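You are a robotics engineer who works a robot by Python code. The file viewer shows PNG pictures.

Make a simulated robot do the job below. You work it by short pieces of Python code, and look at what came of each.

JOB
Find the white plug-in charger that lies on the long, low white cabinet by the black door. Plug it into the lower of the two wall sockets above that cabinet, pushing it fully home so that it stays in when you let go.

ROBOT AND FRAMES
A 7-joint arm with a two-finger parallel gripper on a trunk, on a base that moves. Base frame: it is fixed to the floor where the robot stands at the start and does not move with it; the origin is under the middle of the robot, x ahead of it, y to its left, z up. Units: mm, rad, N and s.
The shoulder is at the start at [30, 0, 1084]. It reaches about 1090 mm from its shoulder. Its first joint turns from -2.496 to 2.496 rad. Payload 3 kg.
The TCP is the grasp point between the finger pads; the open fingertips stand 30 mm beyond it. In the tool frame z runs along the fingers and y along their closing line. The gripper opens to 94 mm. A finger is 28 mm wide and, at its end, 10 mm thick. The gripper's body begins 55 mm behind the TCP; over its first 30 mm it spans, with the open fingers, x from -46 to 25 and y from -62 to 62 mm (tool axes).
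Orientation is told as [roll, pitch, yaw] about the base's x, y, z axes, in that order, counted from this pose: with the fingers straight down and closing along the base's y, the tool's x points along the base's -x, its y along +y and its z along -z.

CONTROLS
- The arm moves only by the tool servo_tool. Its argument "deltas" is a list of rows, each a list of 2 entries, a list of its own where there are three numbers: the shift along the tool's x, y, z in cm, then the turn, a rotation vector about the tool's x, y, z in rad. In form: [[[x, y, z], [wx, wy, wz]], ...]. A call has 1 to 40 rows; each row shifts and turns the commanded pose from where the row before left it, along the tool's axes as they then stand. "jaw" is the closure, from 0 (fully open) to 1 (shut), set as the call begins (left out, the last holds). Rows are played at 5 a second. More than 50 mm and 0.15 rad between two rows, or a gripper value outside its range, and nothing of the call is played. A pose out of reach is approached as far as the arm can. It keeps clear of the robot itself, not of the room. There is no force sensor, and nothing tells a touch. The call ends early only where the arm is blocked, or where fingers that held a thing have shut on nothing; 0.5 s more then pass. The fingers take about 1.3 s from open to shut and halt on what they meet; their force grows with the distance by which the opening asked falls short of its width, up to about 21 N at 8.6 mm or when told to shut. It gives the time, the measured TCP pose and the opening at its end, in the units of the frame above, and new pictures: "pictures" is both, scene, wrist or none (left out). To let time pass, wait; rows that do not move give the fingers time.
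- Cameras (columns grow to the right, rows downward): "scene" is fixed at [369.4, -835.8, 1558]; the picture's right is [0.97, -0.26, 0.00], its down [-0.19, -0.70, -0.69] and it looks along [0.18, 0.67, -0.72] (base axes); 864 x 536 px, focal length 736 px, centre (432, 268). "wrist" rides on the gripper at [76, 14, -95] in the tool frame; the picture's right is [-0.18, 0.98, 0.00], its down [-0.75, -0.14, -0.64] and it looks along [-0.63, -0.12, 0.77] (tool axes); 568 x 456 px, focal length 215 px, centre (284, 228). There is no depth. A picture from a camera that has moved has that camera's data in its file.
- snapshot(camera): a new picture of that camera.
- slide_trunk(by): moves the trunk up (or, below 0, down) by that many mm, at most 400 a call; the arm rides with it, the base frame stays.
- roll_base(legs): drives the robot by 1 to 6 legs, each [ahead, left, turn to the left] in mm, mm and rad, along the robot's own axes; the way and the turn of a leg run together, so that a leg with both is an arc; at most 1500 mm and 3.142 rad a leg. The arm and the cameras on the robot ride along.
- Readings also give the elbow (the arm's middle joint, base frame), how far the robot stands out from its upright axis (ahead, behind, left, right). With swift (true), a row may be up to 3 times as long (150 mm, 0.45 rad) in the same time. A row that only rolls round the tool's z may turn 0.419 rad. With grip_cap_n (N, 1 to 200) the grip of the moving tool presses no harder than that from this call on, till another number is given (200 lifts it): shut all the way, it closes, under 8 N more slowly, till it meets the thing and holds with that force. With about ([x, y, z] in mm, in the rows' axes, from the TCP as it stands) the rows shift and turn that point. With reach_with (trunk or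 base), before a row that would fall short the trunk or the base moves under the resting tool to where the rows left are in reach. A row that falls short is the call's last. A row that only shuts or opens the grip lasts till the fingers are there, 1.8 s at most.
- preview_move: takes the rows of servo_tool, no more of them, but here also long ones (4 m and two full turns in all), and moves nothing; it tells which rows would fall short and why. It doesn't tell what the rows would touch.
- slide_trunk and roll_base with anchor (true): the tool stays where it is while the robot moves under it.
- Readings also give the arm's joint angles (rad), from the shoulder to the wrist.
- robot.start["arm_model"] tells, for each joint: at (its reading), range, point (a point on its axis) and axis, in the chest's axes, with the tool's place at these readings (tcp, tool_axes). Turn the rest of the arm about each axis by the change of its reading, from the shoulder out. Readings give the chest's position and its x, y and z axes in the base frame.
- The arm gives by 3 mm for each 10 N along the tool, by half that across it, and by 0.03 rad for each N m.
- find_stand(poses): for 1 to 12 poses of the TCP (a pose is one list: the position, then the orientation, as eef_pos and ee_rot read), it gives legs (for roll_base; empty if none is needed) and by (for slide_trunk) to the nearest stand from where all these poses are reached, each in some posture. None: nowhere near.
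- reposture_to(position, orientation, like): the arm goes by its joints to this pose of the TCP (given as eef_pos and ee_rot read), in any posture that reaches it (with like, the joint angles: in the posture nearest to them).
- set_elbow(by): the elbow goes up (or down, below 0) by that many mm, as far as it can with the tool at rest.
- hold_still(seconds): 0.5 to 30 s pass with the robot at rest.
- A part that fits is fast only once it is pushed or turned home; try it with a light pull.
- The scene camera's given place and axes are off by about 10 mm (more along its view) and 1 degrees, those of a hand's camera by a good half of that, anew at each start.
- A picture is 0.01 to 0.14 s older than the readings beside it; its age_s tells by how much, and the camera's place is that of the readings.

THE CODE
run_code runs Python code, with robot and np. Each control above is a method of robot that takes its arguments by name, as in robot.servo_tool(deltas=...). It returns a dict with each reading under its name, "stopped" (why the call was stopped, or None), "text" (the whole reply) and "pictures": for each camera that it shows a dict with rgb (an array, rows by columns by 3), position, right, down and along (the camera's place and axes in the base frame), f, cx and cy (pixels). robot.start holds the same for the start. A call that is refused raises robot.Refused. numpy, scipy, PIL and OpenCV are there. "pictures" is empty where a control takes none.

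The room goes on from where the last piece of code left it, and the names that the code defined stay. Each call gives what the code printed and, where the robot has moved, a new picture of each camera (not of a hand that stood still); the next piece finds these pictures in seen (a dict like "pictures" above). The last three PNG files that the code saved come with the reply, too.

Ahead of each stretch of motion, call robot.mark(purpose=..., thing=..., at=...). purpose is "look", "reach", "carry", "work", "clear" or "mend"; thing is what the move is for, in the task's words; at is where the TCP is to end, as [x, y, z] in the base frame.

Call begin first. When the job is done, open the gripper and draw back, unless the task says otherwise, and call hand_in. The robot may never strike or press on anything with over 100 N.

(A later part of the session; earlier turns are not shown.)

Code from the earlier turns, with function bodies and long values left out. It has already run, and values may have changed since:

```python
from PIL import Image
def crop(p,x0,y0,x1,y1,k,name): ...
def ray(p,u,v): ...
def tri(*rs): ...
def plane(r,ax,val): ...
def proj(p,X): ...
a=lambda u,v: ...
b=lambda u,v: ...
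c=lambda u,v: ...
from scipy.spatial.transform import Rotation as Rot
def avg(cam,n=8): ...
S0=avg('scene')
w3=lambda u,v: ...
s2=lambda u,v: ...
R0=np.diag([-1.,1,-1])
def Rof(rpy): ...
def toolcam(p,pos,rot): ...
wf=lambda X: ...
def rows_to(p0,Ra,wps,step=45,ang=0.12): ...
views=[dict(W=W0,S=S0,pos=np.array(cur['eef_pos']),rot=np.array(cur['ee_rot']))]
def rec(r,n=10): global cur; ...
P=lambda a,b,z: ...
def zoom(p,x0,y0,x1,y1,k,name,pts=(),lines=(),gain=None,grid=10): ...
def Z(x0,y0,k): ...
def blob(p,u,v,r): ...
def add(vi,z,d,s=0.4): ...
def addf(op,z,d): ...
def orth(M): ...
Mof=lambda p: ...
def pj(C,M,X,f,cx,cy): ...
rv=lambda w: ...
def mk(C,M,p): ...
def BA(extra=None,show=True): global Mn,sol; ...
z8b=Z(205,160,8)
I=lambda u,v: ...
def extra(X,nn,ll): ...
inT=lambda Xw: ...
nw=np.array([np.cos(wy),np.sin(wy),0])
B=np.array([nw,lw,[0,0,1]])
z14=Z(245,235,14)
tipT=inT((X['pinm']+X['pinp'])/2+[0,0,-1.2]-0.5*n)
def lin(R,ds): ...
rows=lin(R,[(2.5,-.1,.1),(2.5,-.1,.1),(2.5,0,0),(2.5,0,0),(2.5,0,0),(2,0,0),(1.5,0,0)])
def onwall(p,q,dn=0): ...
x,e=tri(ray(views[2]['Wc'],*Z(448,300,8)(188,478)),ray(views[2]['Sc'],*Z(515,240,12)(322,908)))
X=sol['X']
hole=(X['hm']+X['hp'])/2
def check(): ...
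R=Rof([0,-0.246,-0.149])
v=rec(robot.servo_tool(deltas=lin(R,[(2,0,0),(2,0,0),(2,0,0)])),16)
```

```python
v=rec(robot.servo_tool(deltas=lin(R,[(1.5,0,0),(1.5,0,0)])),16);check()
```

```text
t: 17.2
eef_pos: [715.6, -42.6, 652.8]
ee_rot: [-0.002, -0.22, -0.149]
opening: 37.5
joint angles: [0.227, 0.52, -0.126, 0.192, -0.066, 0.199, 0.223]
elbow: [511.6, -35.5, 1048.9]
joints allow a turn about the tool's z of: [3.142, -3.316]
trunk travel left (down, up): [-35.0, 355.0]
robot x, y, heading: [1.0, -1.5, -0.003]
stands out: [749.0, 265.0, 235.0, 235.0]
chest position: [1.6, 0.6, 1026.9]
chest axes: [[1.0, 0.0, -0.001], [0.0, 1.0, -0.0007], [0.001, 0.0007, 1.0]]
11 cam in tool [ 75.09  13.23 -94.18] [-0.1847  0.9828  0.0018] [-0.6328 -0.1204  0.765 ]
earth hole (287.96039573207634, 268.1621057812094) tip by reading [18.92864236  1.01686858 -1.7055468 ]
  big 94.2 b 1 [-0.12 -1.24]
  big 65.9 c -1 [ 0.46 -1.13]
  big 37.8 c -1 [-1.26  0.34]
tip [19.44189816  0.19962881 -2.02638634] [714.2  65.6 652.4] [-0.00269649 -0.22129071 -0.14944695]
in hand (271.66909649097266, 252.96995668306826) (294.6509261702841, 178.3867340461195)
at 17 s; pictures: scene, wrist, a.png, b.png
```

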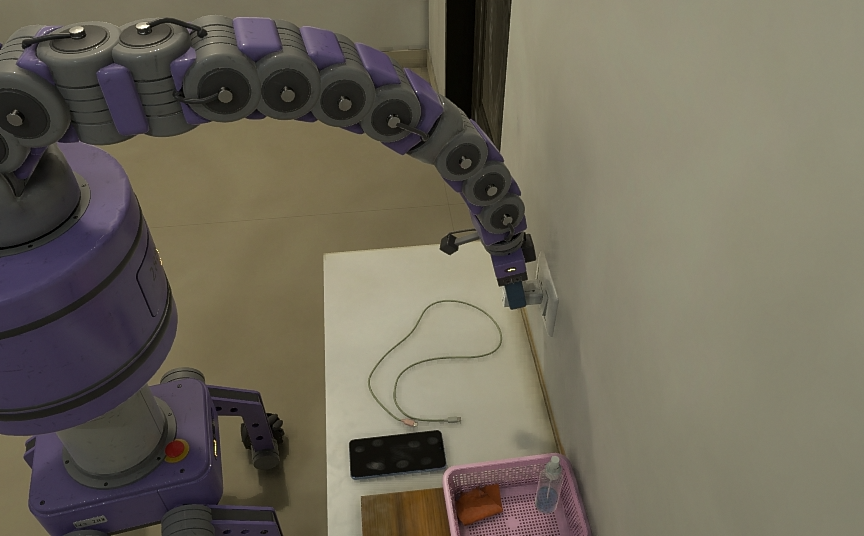

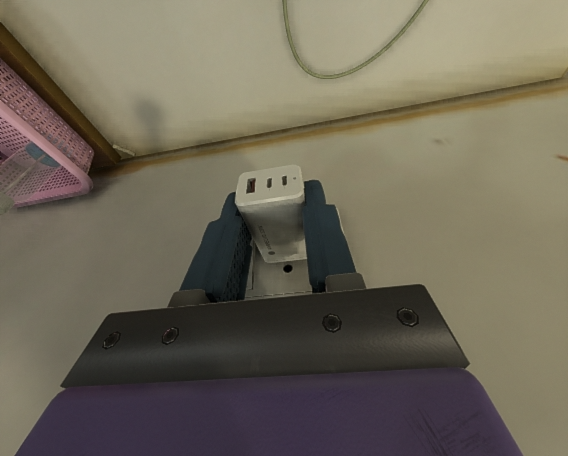

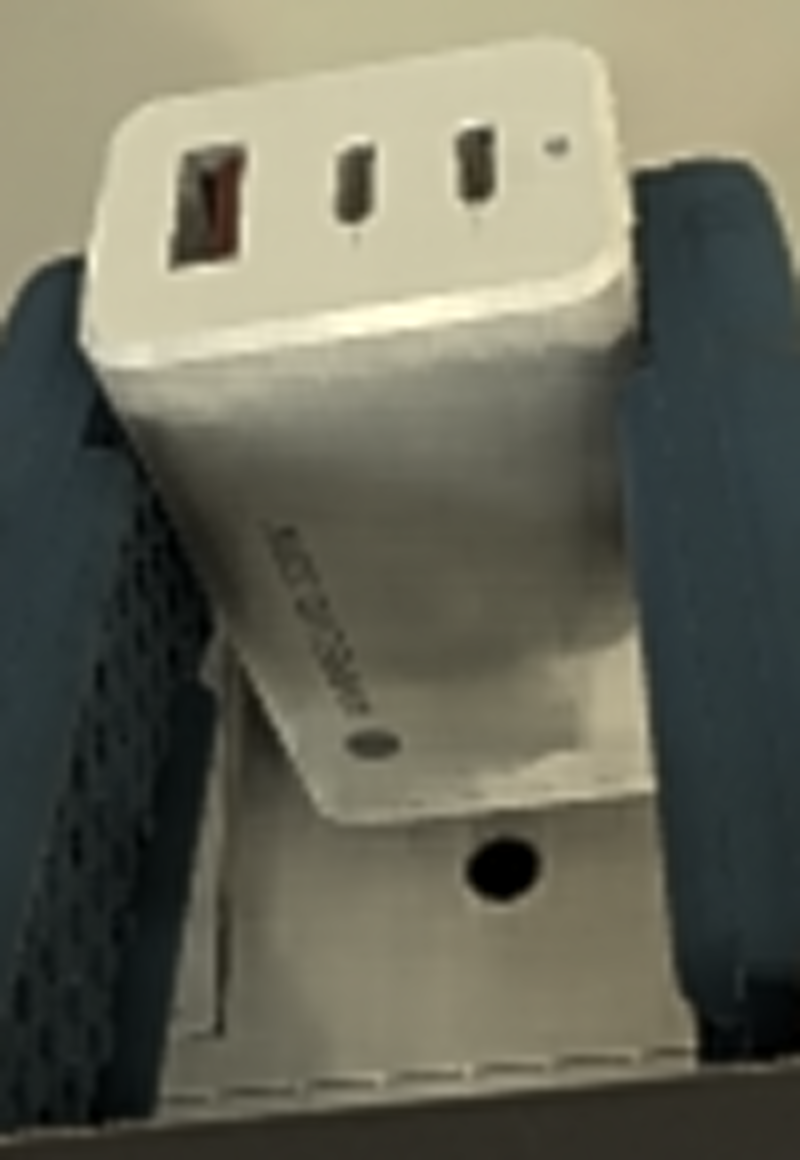

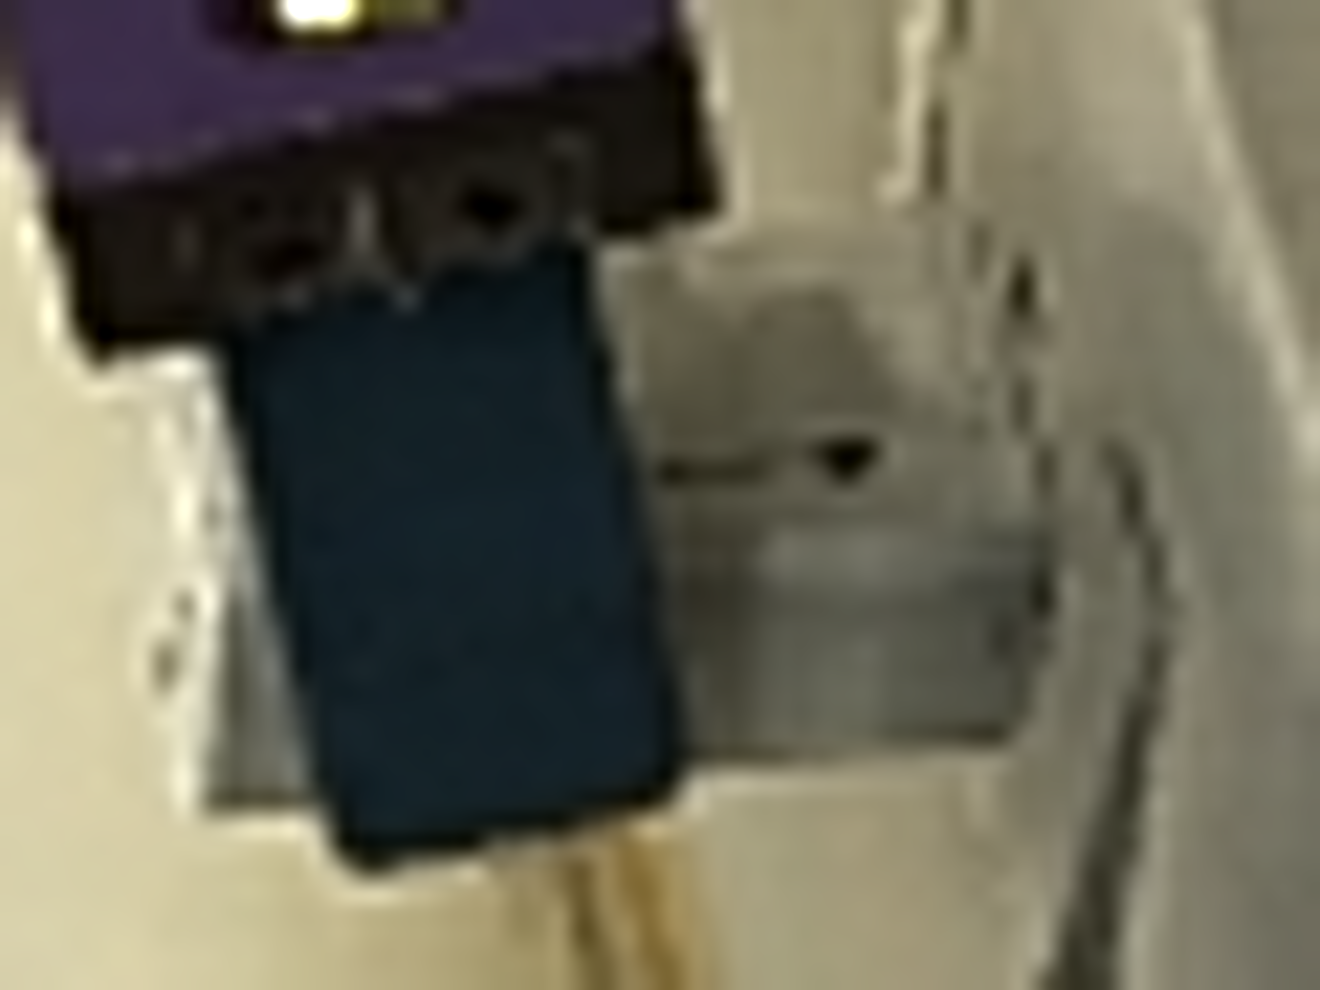

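```python
X=sol['X'];hole=(X['hm']+X['hp'])/2
views[11]['S']=avg('scene',12);views[11]['Sc']=mk(*sol['cams']['S'],views[11]['S'])
z22=Z(495,270,22)
def outline(g,dl=0,dz=0,w=18.8,h=14.1,r=4.5):
    pts=[]
    for k,(a_,b_) in enumerate([(1,1),(-1,1),(-1,-1),(1,-1)]):
        for t in np.linspace(k*np.pi/2,(k+1)*np.pi/2,6): pts.append(hole+B.T@np.array([-g,dl+a_*(w-r)+r*np.cos(t),dz+b_*(h-r)+r*np.sin(t)]))
    return pts
dn={}
for i,q in((6,(293,514)),(7,(564,472)),(8,(664,464)),(9,(785,460)),(10,(846,457)),(11,(846,457))):
    q=blob(views[i]['S'],*z22(*q),1.8);dn[i]=B@(plane(ray(views[i]['Sc'],*q),2,645)-hole);print(i,np.round(q,2),dn[i].round(2))
for k,q in(('hm',(1022,556)),('hp',(978,388)),('he',(1022,292))): print(k,proj(views[6]['Sc'],X[k])-z22(*q))
for i,nm,dl in((6,'a',-1.1),(7,'b',.3),(11,'c',0)):
    g=dn[11][0]-dn[i][0];Sc=views[i]['Sc']
    zoom(Sc,495,270,555,315,22,nm+'.png',lines=[[proj(Sc,x) for x in outline(g,dl)[3:15]]],pts=[proj(Sc,X[k]) for k in('hm','hp','he')]+[proj(Sc,X[k]+(18.5-g)*nw) for k in('hm','hp') if g>1])
```

```text
6 [507.79 293.43] [-60.17 -11.31  14.33]
7 [520.43 291.56] [-38.09  -9.5   14.33]
8 [525.07 291.17] [-30.1   -9.5   14.33]
9 [530.57 290.97] [-20.7  -10.11  14.33]
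10 [533.47 290.82] [-15.81 -10.38  14.33]
11 [533.48 290.82] [-15.81 -10.38  14.33]
hm [ 0.13028941 -0.12661701]
hp [-0.12103809 -0.07005217]
he [0.14929916 0.26844928]
at 17 s; pictures: a.png, b.png, c.png
```

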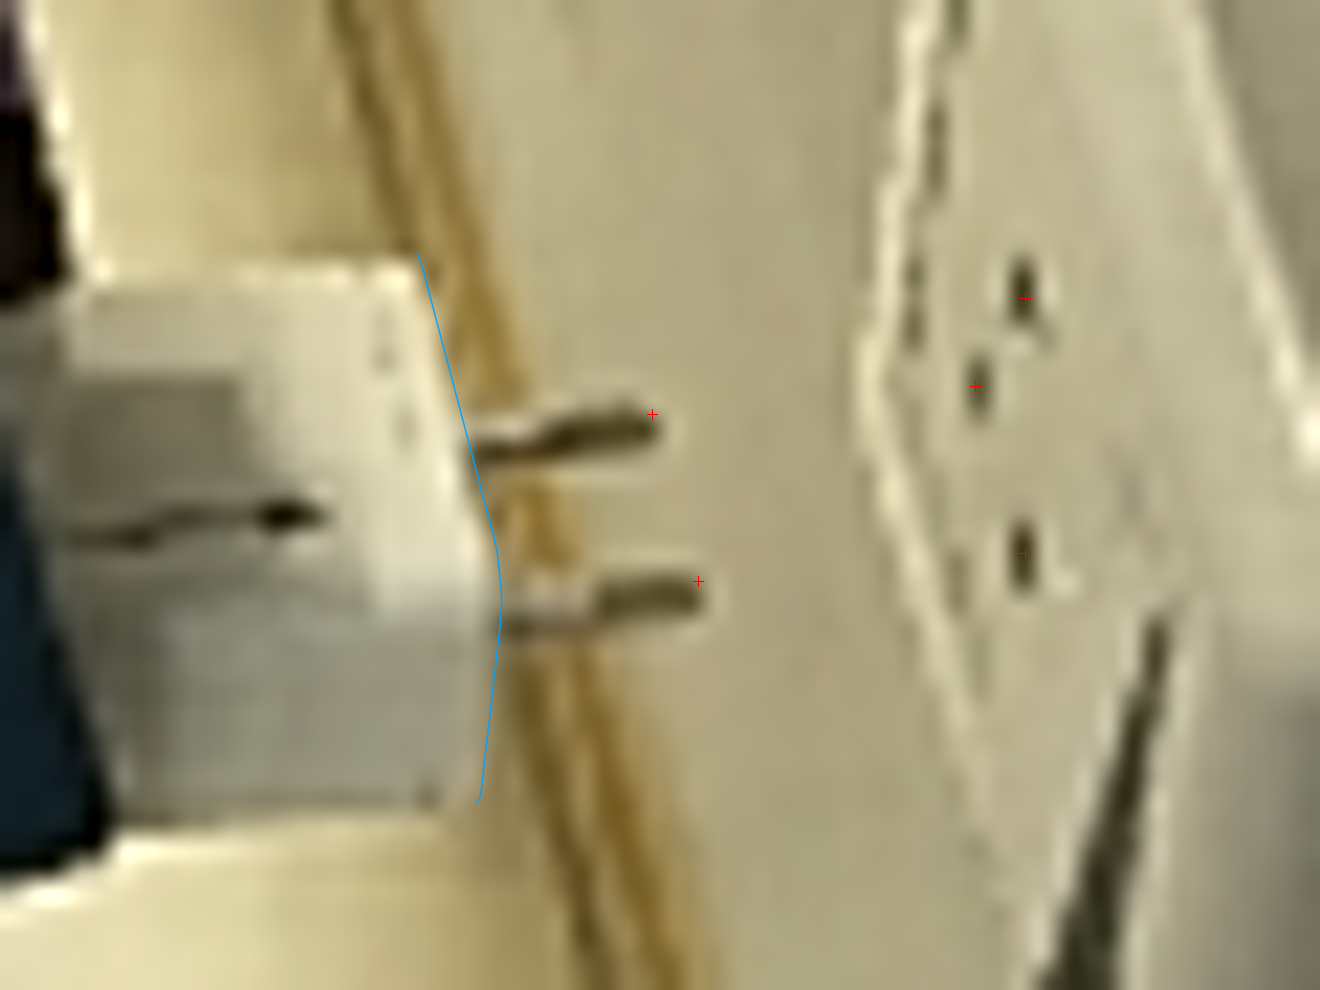

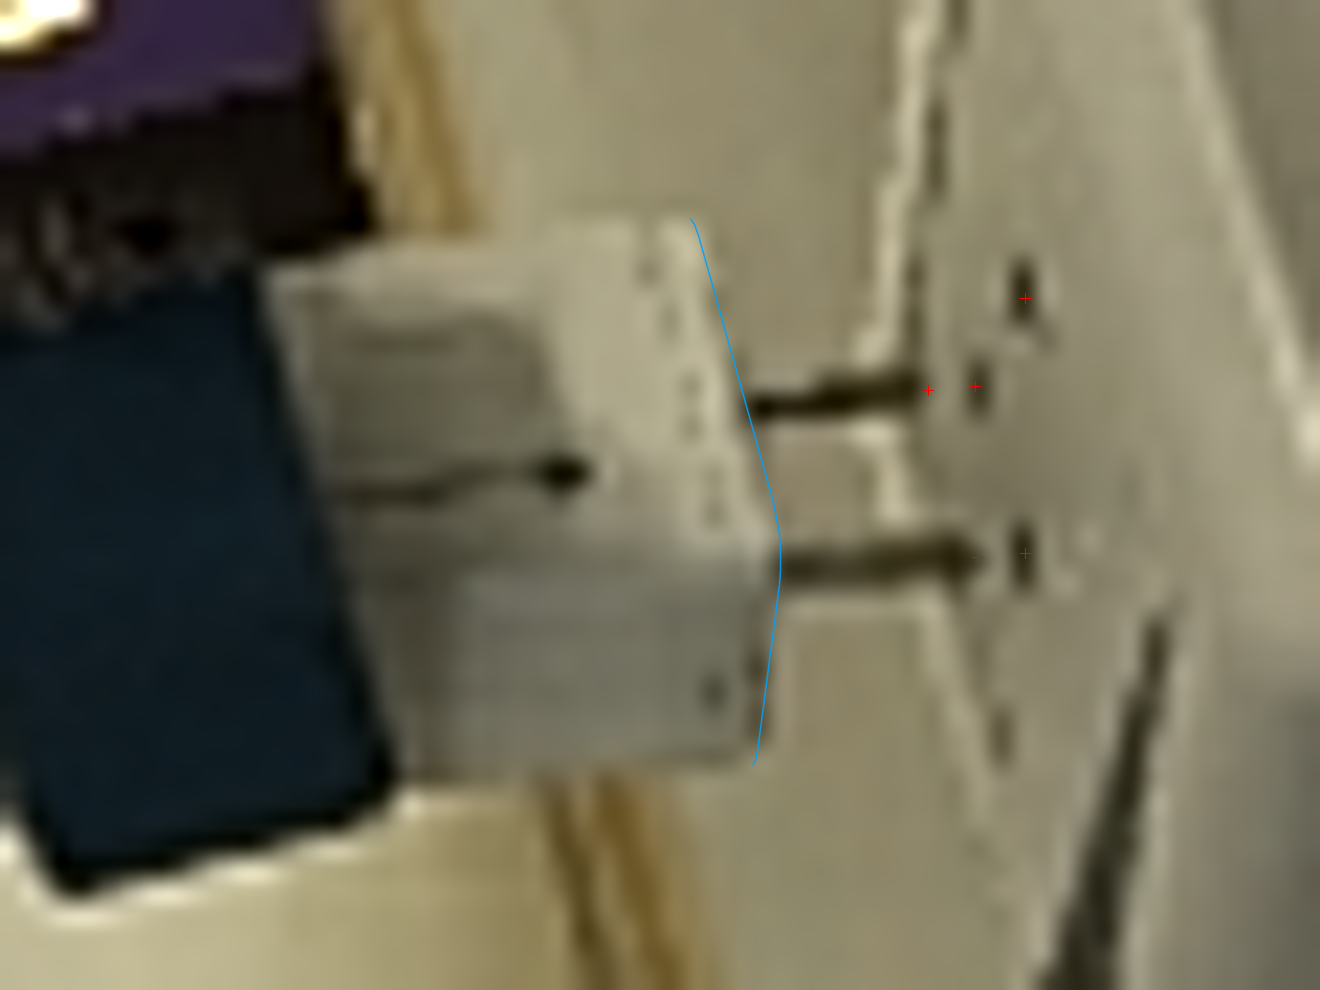

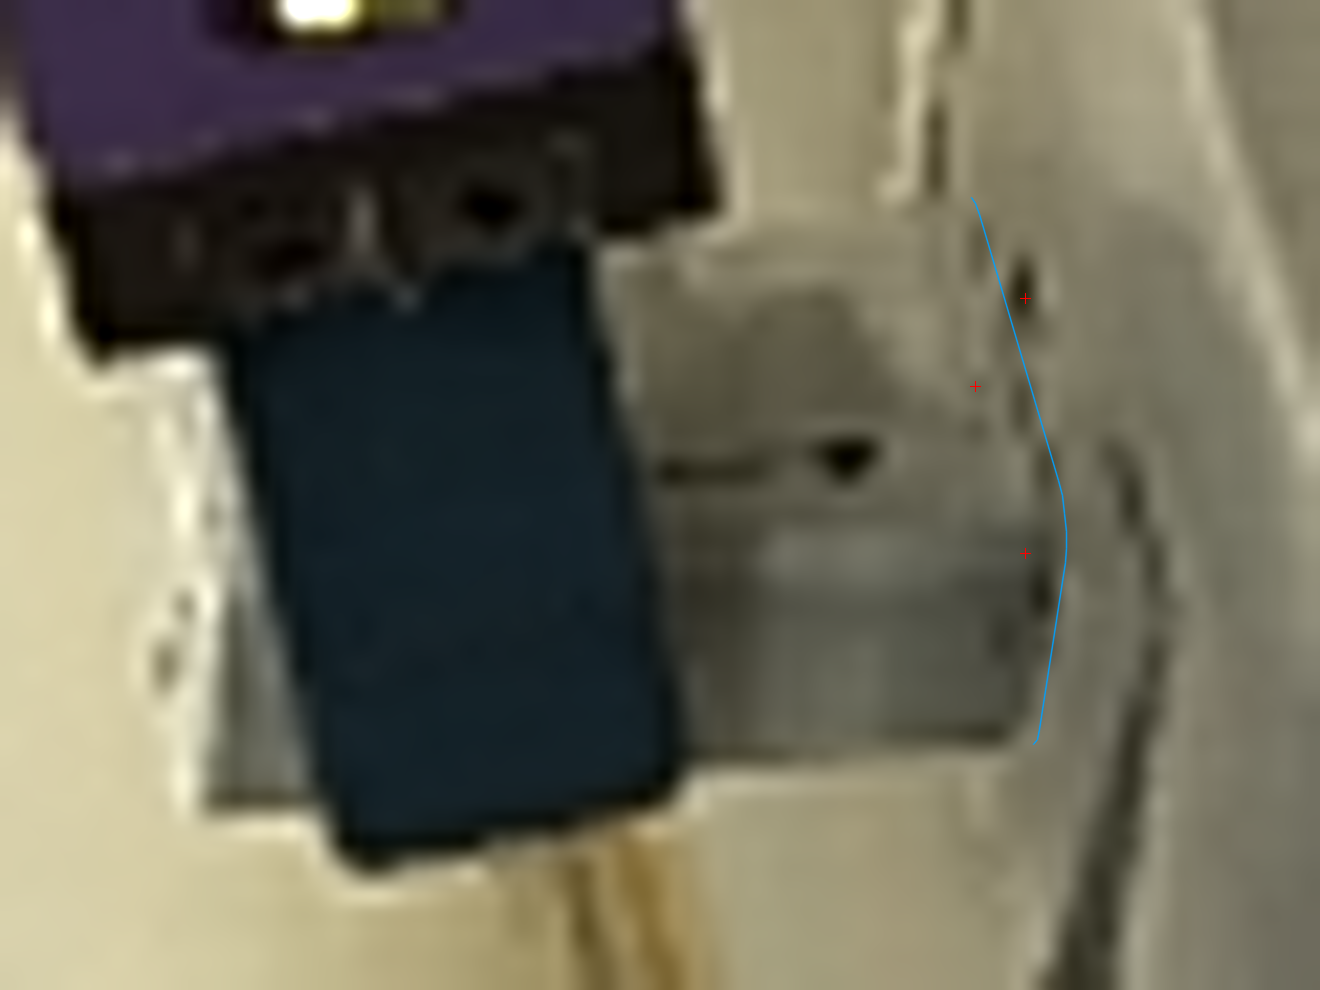

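```python
p=sol['T'][11][0]
robot.mark(purpose='work',thing='white plug-in charger (light pull to check that it holds)',at=(p-1*nw).tolist())
rows=lin(Rof([0,-0.245,-0.149]),[(-4,0,0),(-3.5,0,0),(-2.5,0,0),(-1.7,0,0)])
for r_ in rows[:3]: r_[1]=[0,0.008,0]
v=rec(robot.servo_tool(deltas=rows),12);check()
q=blob(v['S'],*z22(846,457),1.8);print(np.round(q,2),B@(plane(ray(v['Sc'],*q),2,645)-hole))
```

```text
t: 18.1
eef_pos: [715.6, -42.6, 652.8]
ee_rot: [-0.003, -0.224, -0.15]
opening: 37.4
joint angles: [0.225, 0.515, -0.126, 0.197, -0.065, 0.194, 0.225]
elbow: [511.2, -36.0, 1054.9]
joints allow a turn about the tool's z of: [3.142, -3.316]
trunk travel left (down, up): [-35.0, 355.0]
robot x, y, heading: [1.4, -1.5, -0.003]
stands out: [749.0, 265.0, 235.0, 235.0]
chest position: [3.3, 0.1, 1026.4]
chest axes: [[1.0, 0.0, -0.0033], [0.0, 1.0, -0.0003], [0.0033, 0.0003, 1.0]]
12 cam in tool [ 74.95  12.91 -94.34] [-0.1835  0.983   0.001 ] [-0.6313 -0.1186  0.7664]
earth hole (288.02451542015393, 268.1503708727165) tip by reading [19.06216255  0.77728034 -1.40721757]
  big 94.2 b 1 [-0.12 -1.24]
  big 65.9 c -1 [ 0.46 -1.12]
  big 37.8 c -1 [-1.26  0.34]
tip [19.43990045  0.1389781  -1.91806747] [714.2  65.6 652.3] [-0.00320296 -0.2242078  -0.14981942]
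in hand (271.7919541227849, 252.93479340493326) (294.80845339793444, 178.37288027540484)
[533.45 290.83] [-15.80733387 -10.38183373  14.32830229]
at 18 s; pictures: scene, wrist, a.png, b.png
```

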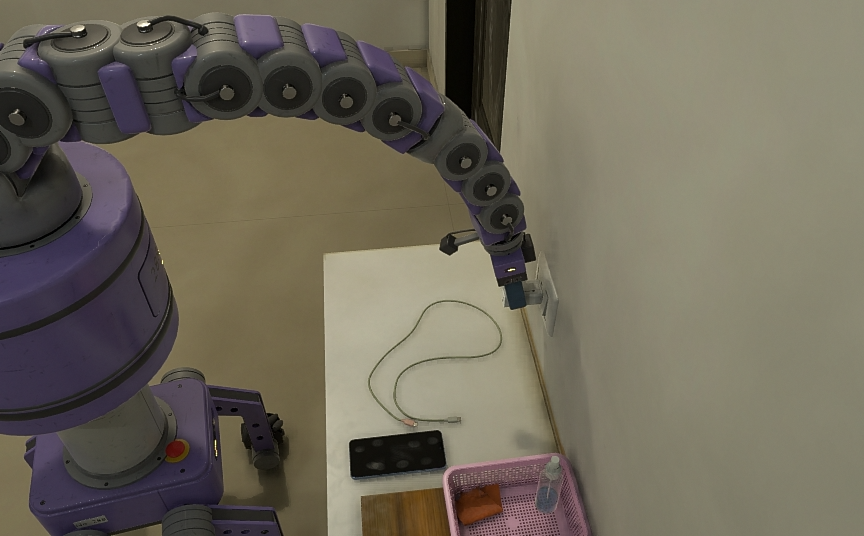

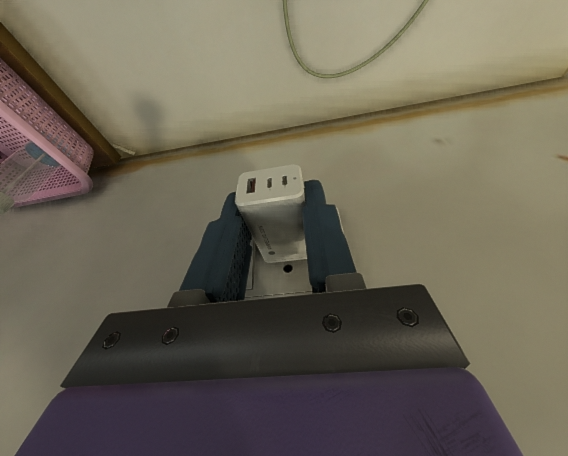

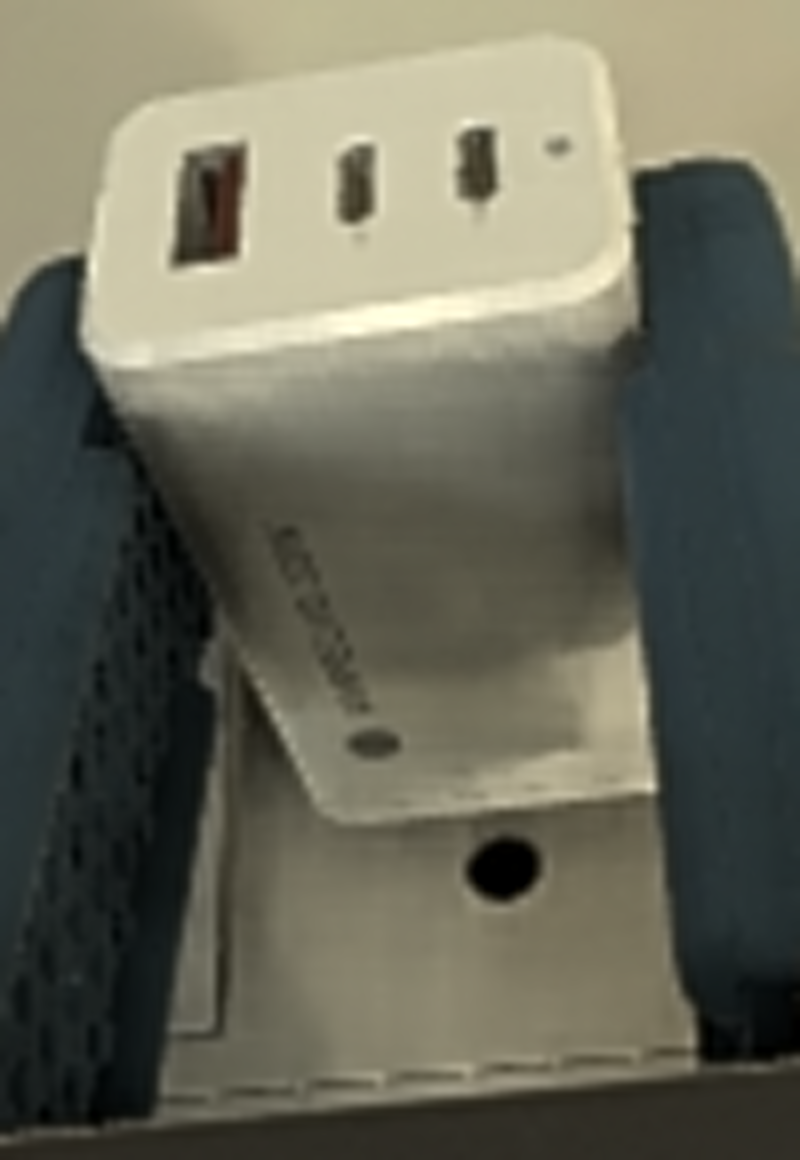

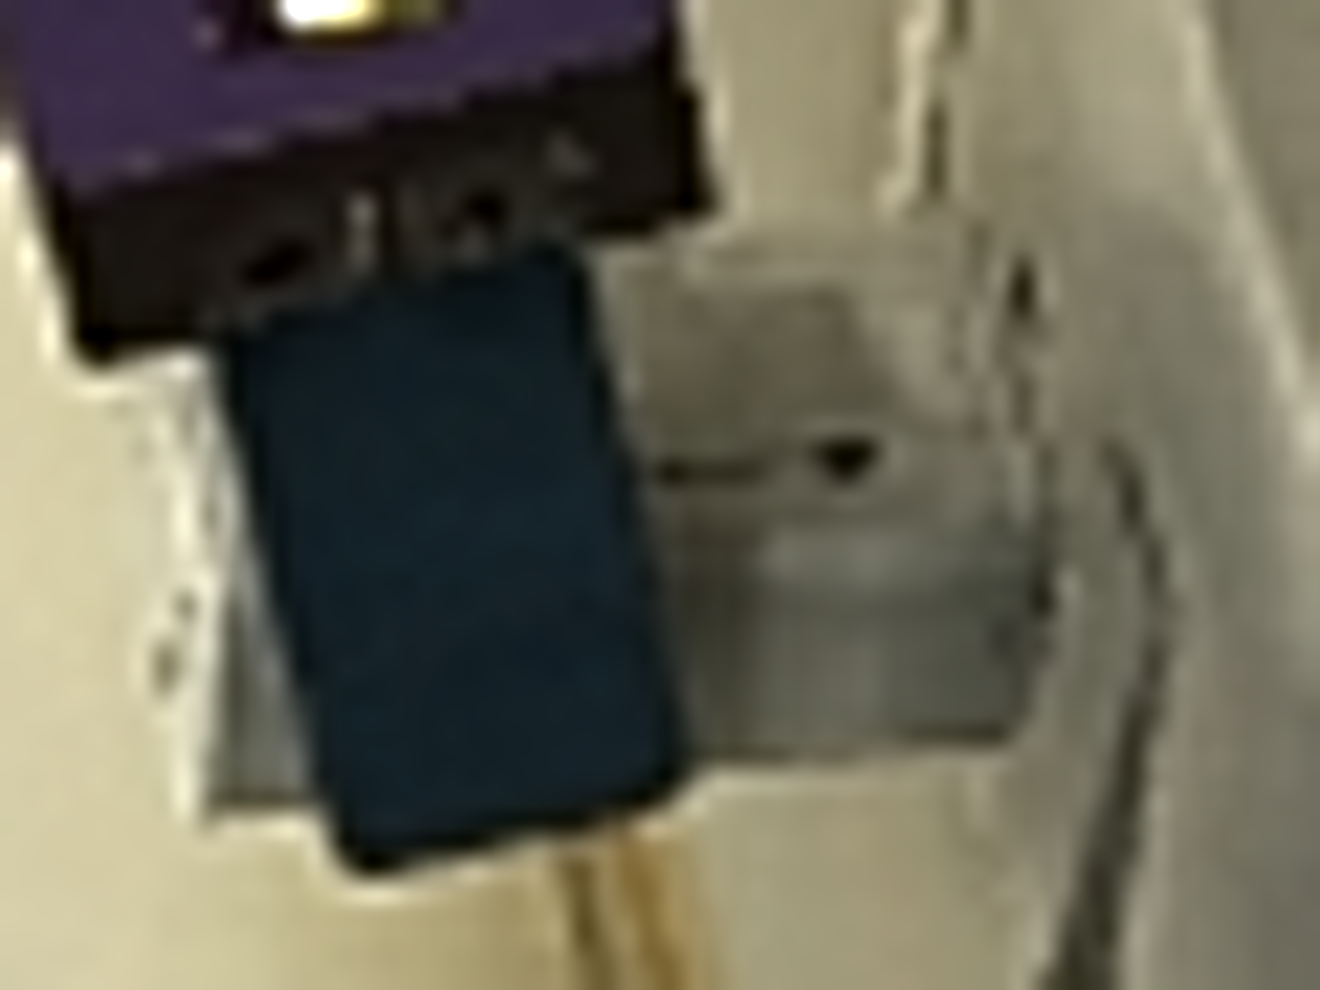

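```python
p,R=sol['T'][12]
ds=[(0,0,0),(-8,0,6),(-18,0,14),(-26,0,22),(-26,0,24),(-16,0,16),(-6,0,8)]
robot.mark(purpose='clear',thing='white plug-in charger',at=(p+B.T@np.sum(ds,0)).tolist())
v=rec(robot.servo_tool(deltas=lin(R,ds),jaw=0),16)
Sc=mk(*sol['cams']['S'],v['S'])
q=blob(v['S'],*z22(846,457),1.8);print(np.round(q,2),B@(plane(ray(Sc,*q),2,645)-hole))
zoom(v['W'],235,180,345,290,9,'a.png');zoom(v['S'],485,240,570,345,10,'b.png')
d=np.abs(v['S']['f32']-S0['f32']*v['S']['f32'][400:,340:600].mean()/S0['f32'][400:,340:600].mean())[280:536,320:620]
Image.fromarray(np.clip(d*4,0,255).astype(np.uint8)).resize((900,768)).save('c.png')
```

```text
t: 20.8
eef_pos: [613.5, -26.2, 742.7]
ee_rot: [-0.003, -0.224, -0.148]
opening: 93.6
joint angles: [0.115, 0.361, -0.091, 0.398, 0.155, 0.08, 0.056]
elbow: [462.3, -6.3, 1178.7]
joints allow a turn about the tool's z of: [3.142, -3.491]
trunk travel left (down, up): [-35.0, 355.0]
robot x, y, heading: [1.1, -1.5, -0.003]
stands out: [647.0, 265.0, 235.0, 235.0]
chest position: [3.0, 0.4, 1027.2]
chest axes: [[1.0, 0.0, -0.0028], [0.0, 1.0, -0.0005], [0.0028, 0.0005, 1.0]]
13 cam in tool [ 75.85  13.53 -95.58] [-0.1833  0.983   0.0005] [-0.6321 -0.1183  0.7658]
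[533.49 290.84] [-15.70845229 -10.36691958  14.32830229]
at 21 s; pictures: scene, wrist, a.png, b.png, c.png
```

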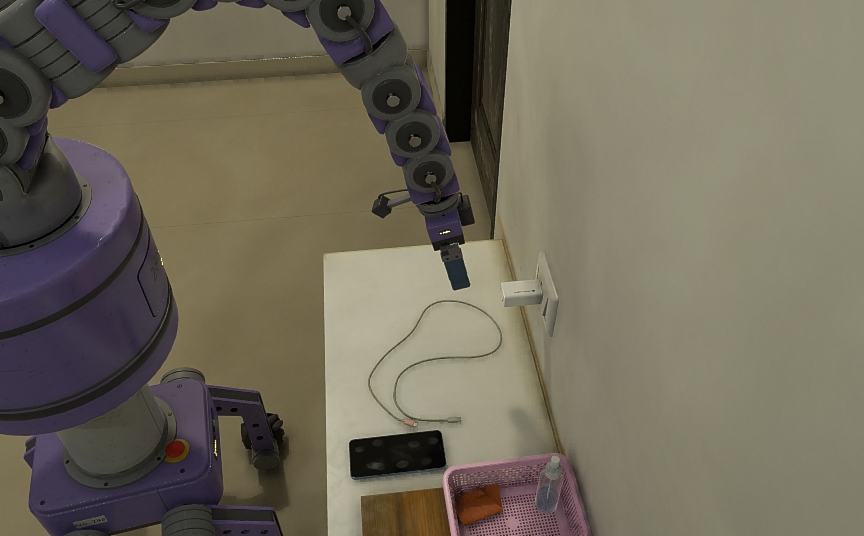

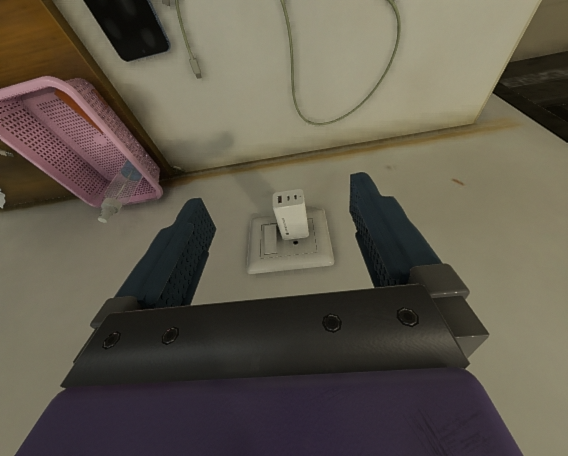

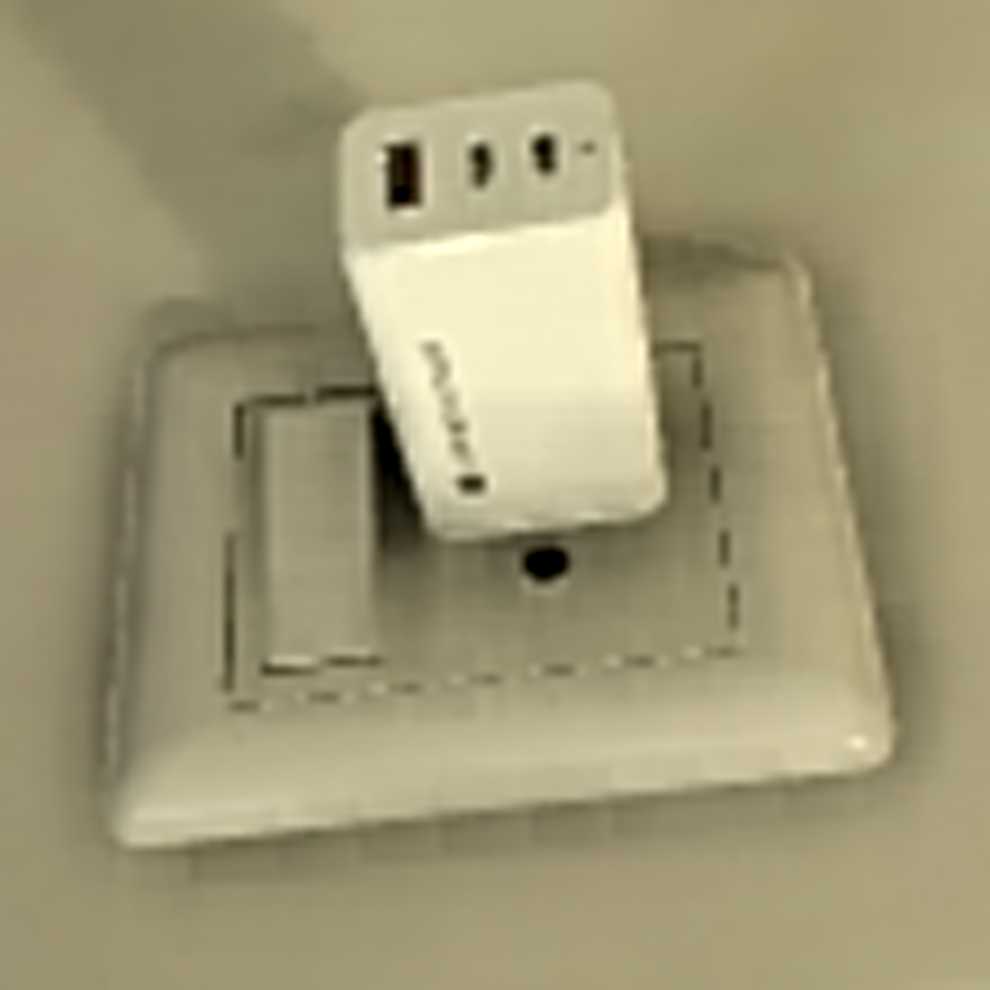

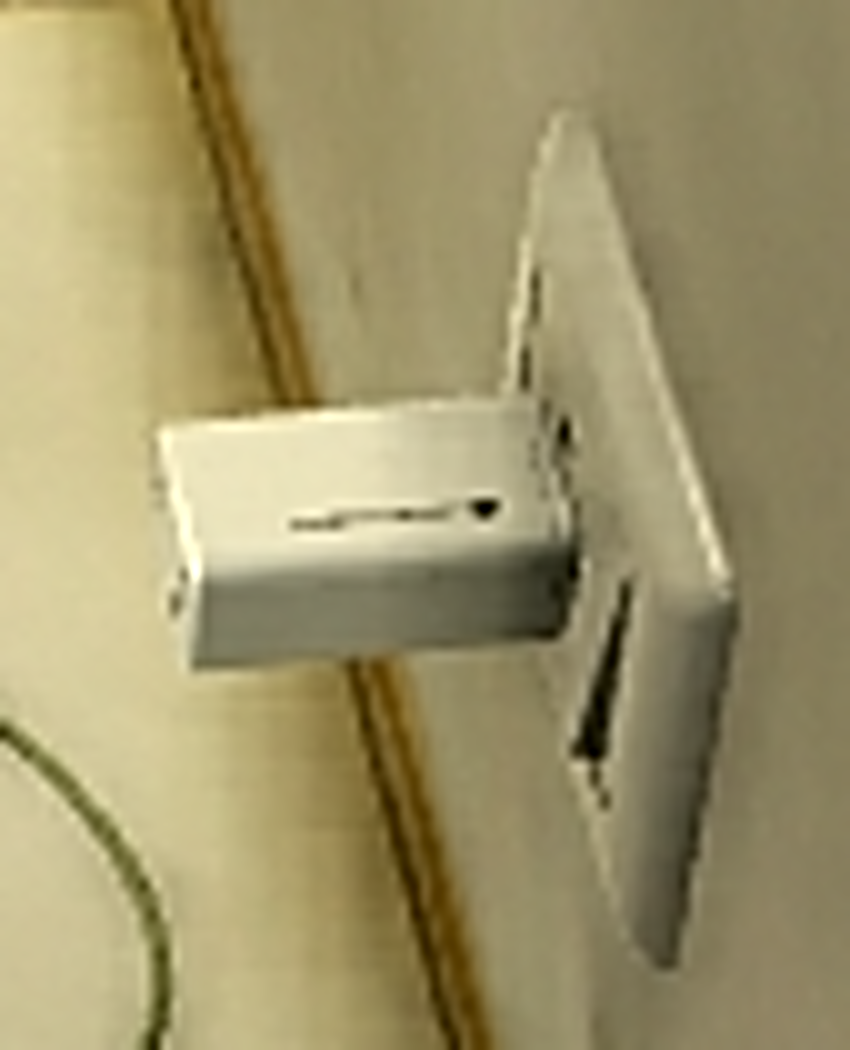

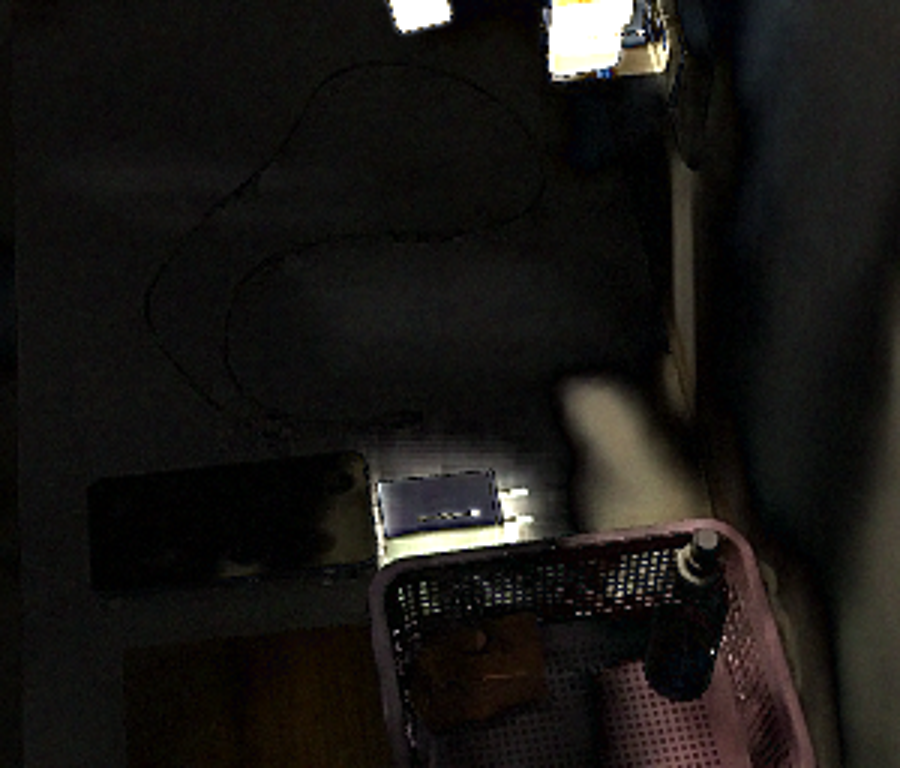

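```python
z9=Z(235,180,9)
add(13,z9,dict(he=(545,563),c1=(694,344),c2=(738,651),dot2=(471,484),led2=(586,148)),0.2)
add(12,I,dict(dot2=(271.6,253.0),led2=(294.8,178.37)),0.15)
add('S',I,dict(dot2=(533.5,290.83)),0.3)
BA(extra,False);X=sol['X'];hole=(X['hm']+X['hp'])/2
print(B@(X['dot2']-hole),B@(X['led2']-hole),'dot-led',B@(X['dot']-X['led']))
for q in [(470,541),(545,533),(620,524)]: print('front edge',B@(plane(ray(views[13]['Wc'],*z9(*q)),2,X['dot2'][2])-hole))
```

```text
big 94.2 b 1 [-0.12 -1.23]
  big 65.9 c -1 [ 0.46 -1.13]
  big 37.8 c -1 [-1.25  0.33]
[-15.26509014  -9.20534279  14.03226718] [-65.00642992  15.0822029   -2.56182558] dot-led [ 51.79065212 -24.46197481  14.31338456]
front edge [ -0.39142089 -11.60335584  14.00066162]
front edge [-0.04494891  0.18010533 14.00066162]
front edge [ 0.00487832 11.91882405 14.00066162]
at 21 s; pictures: none, as the robot has not moved
```

Request:
hand_in()

```text
Handed in.
```

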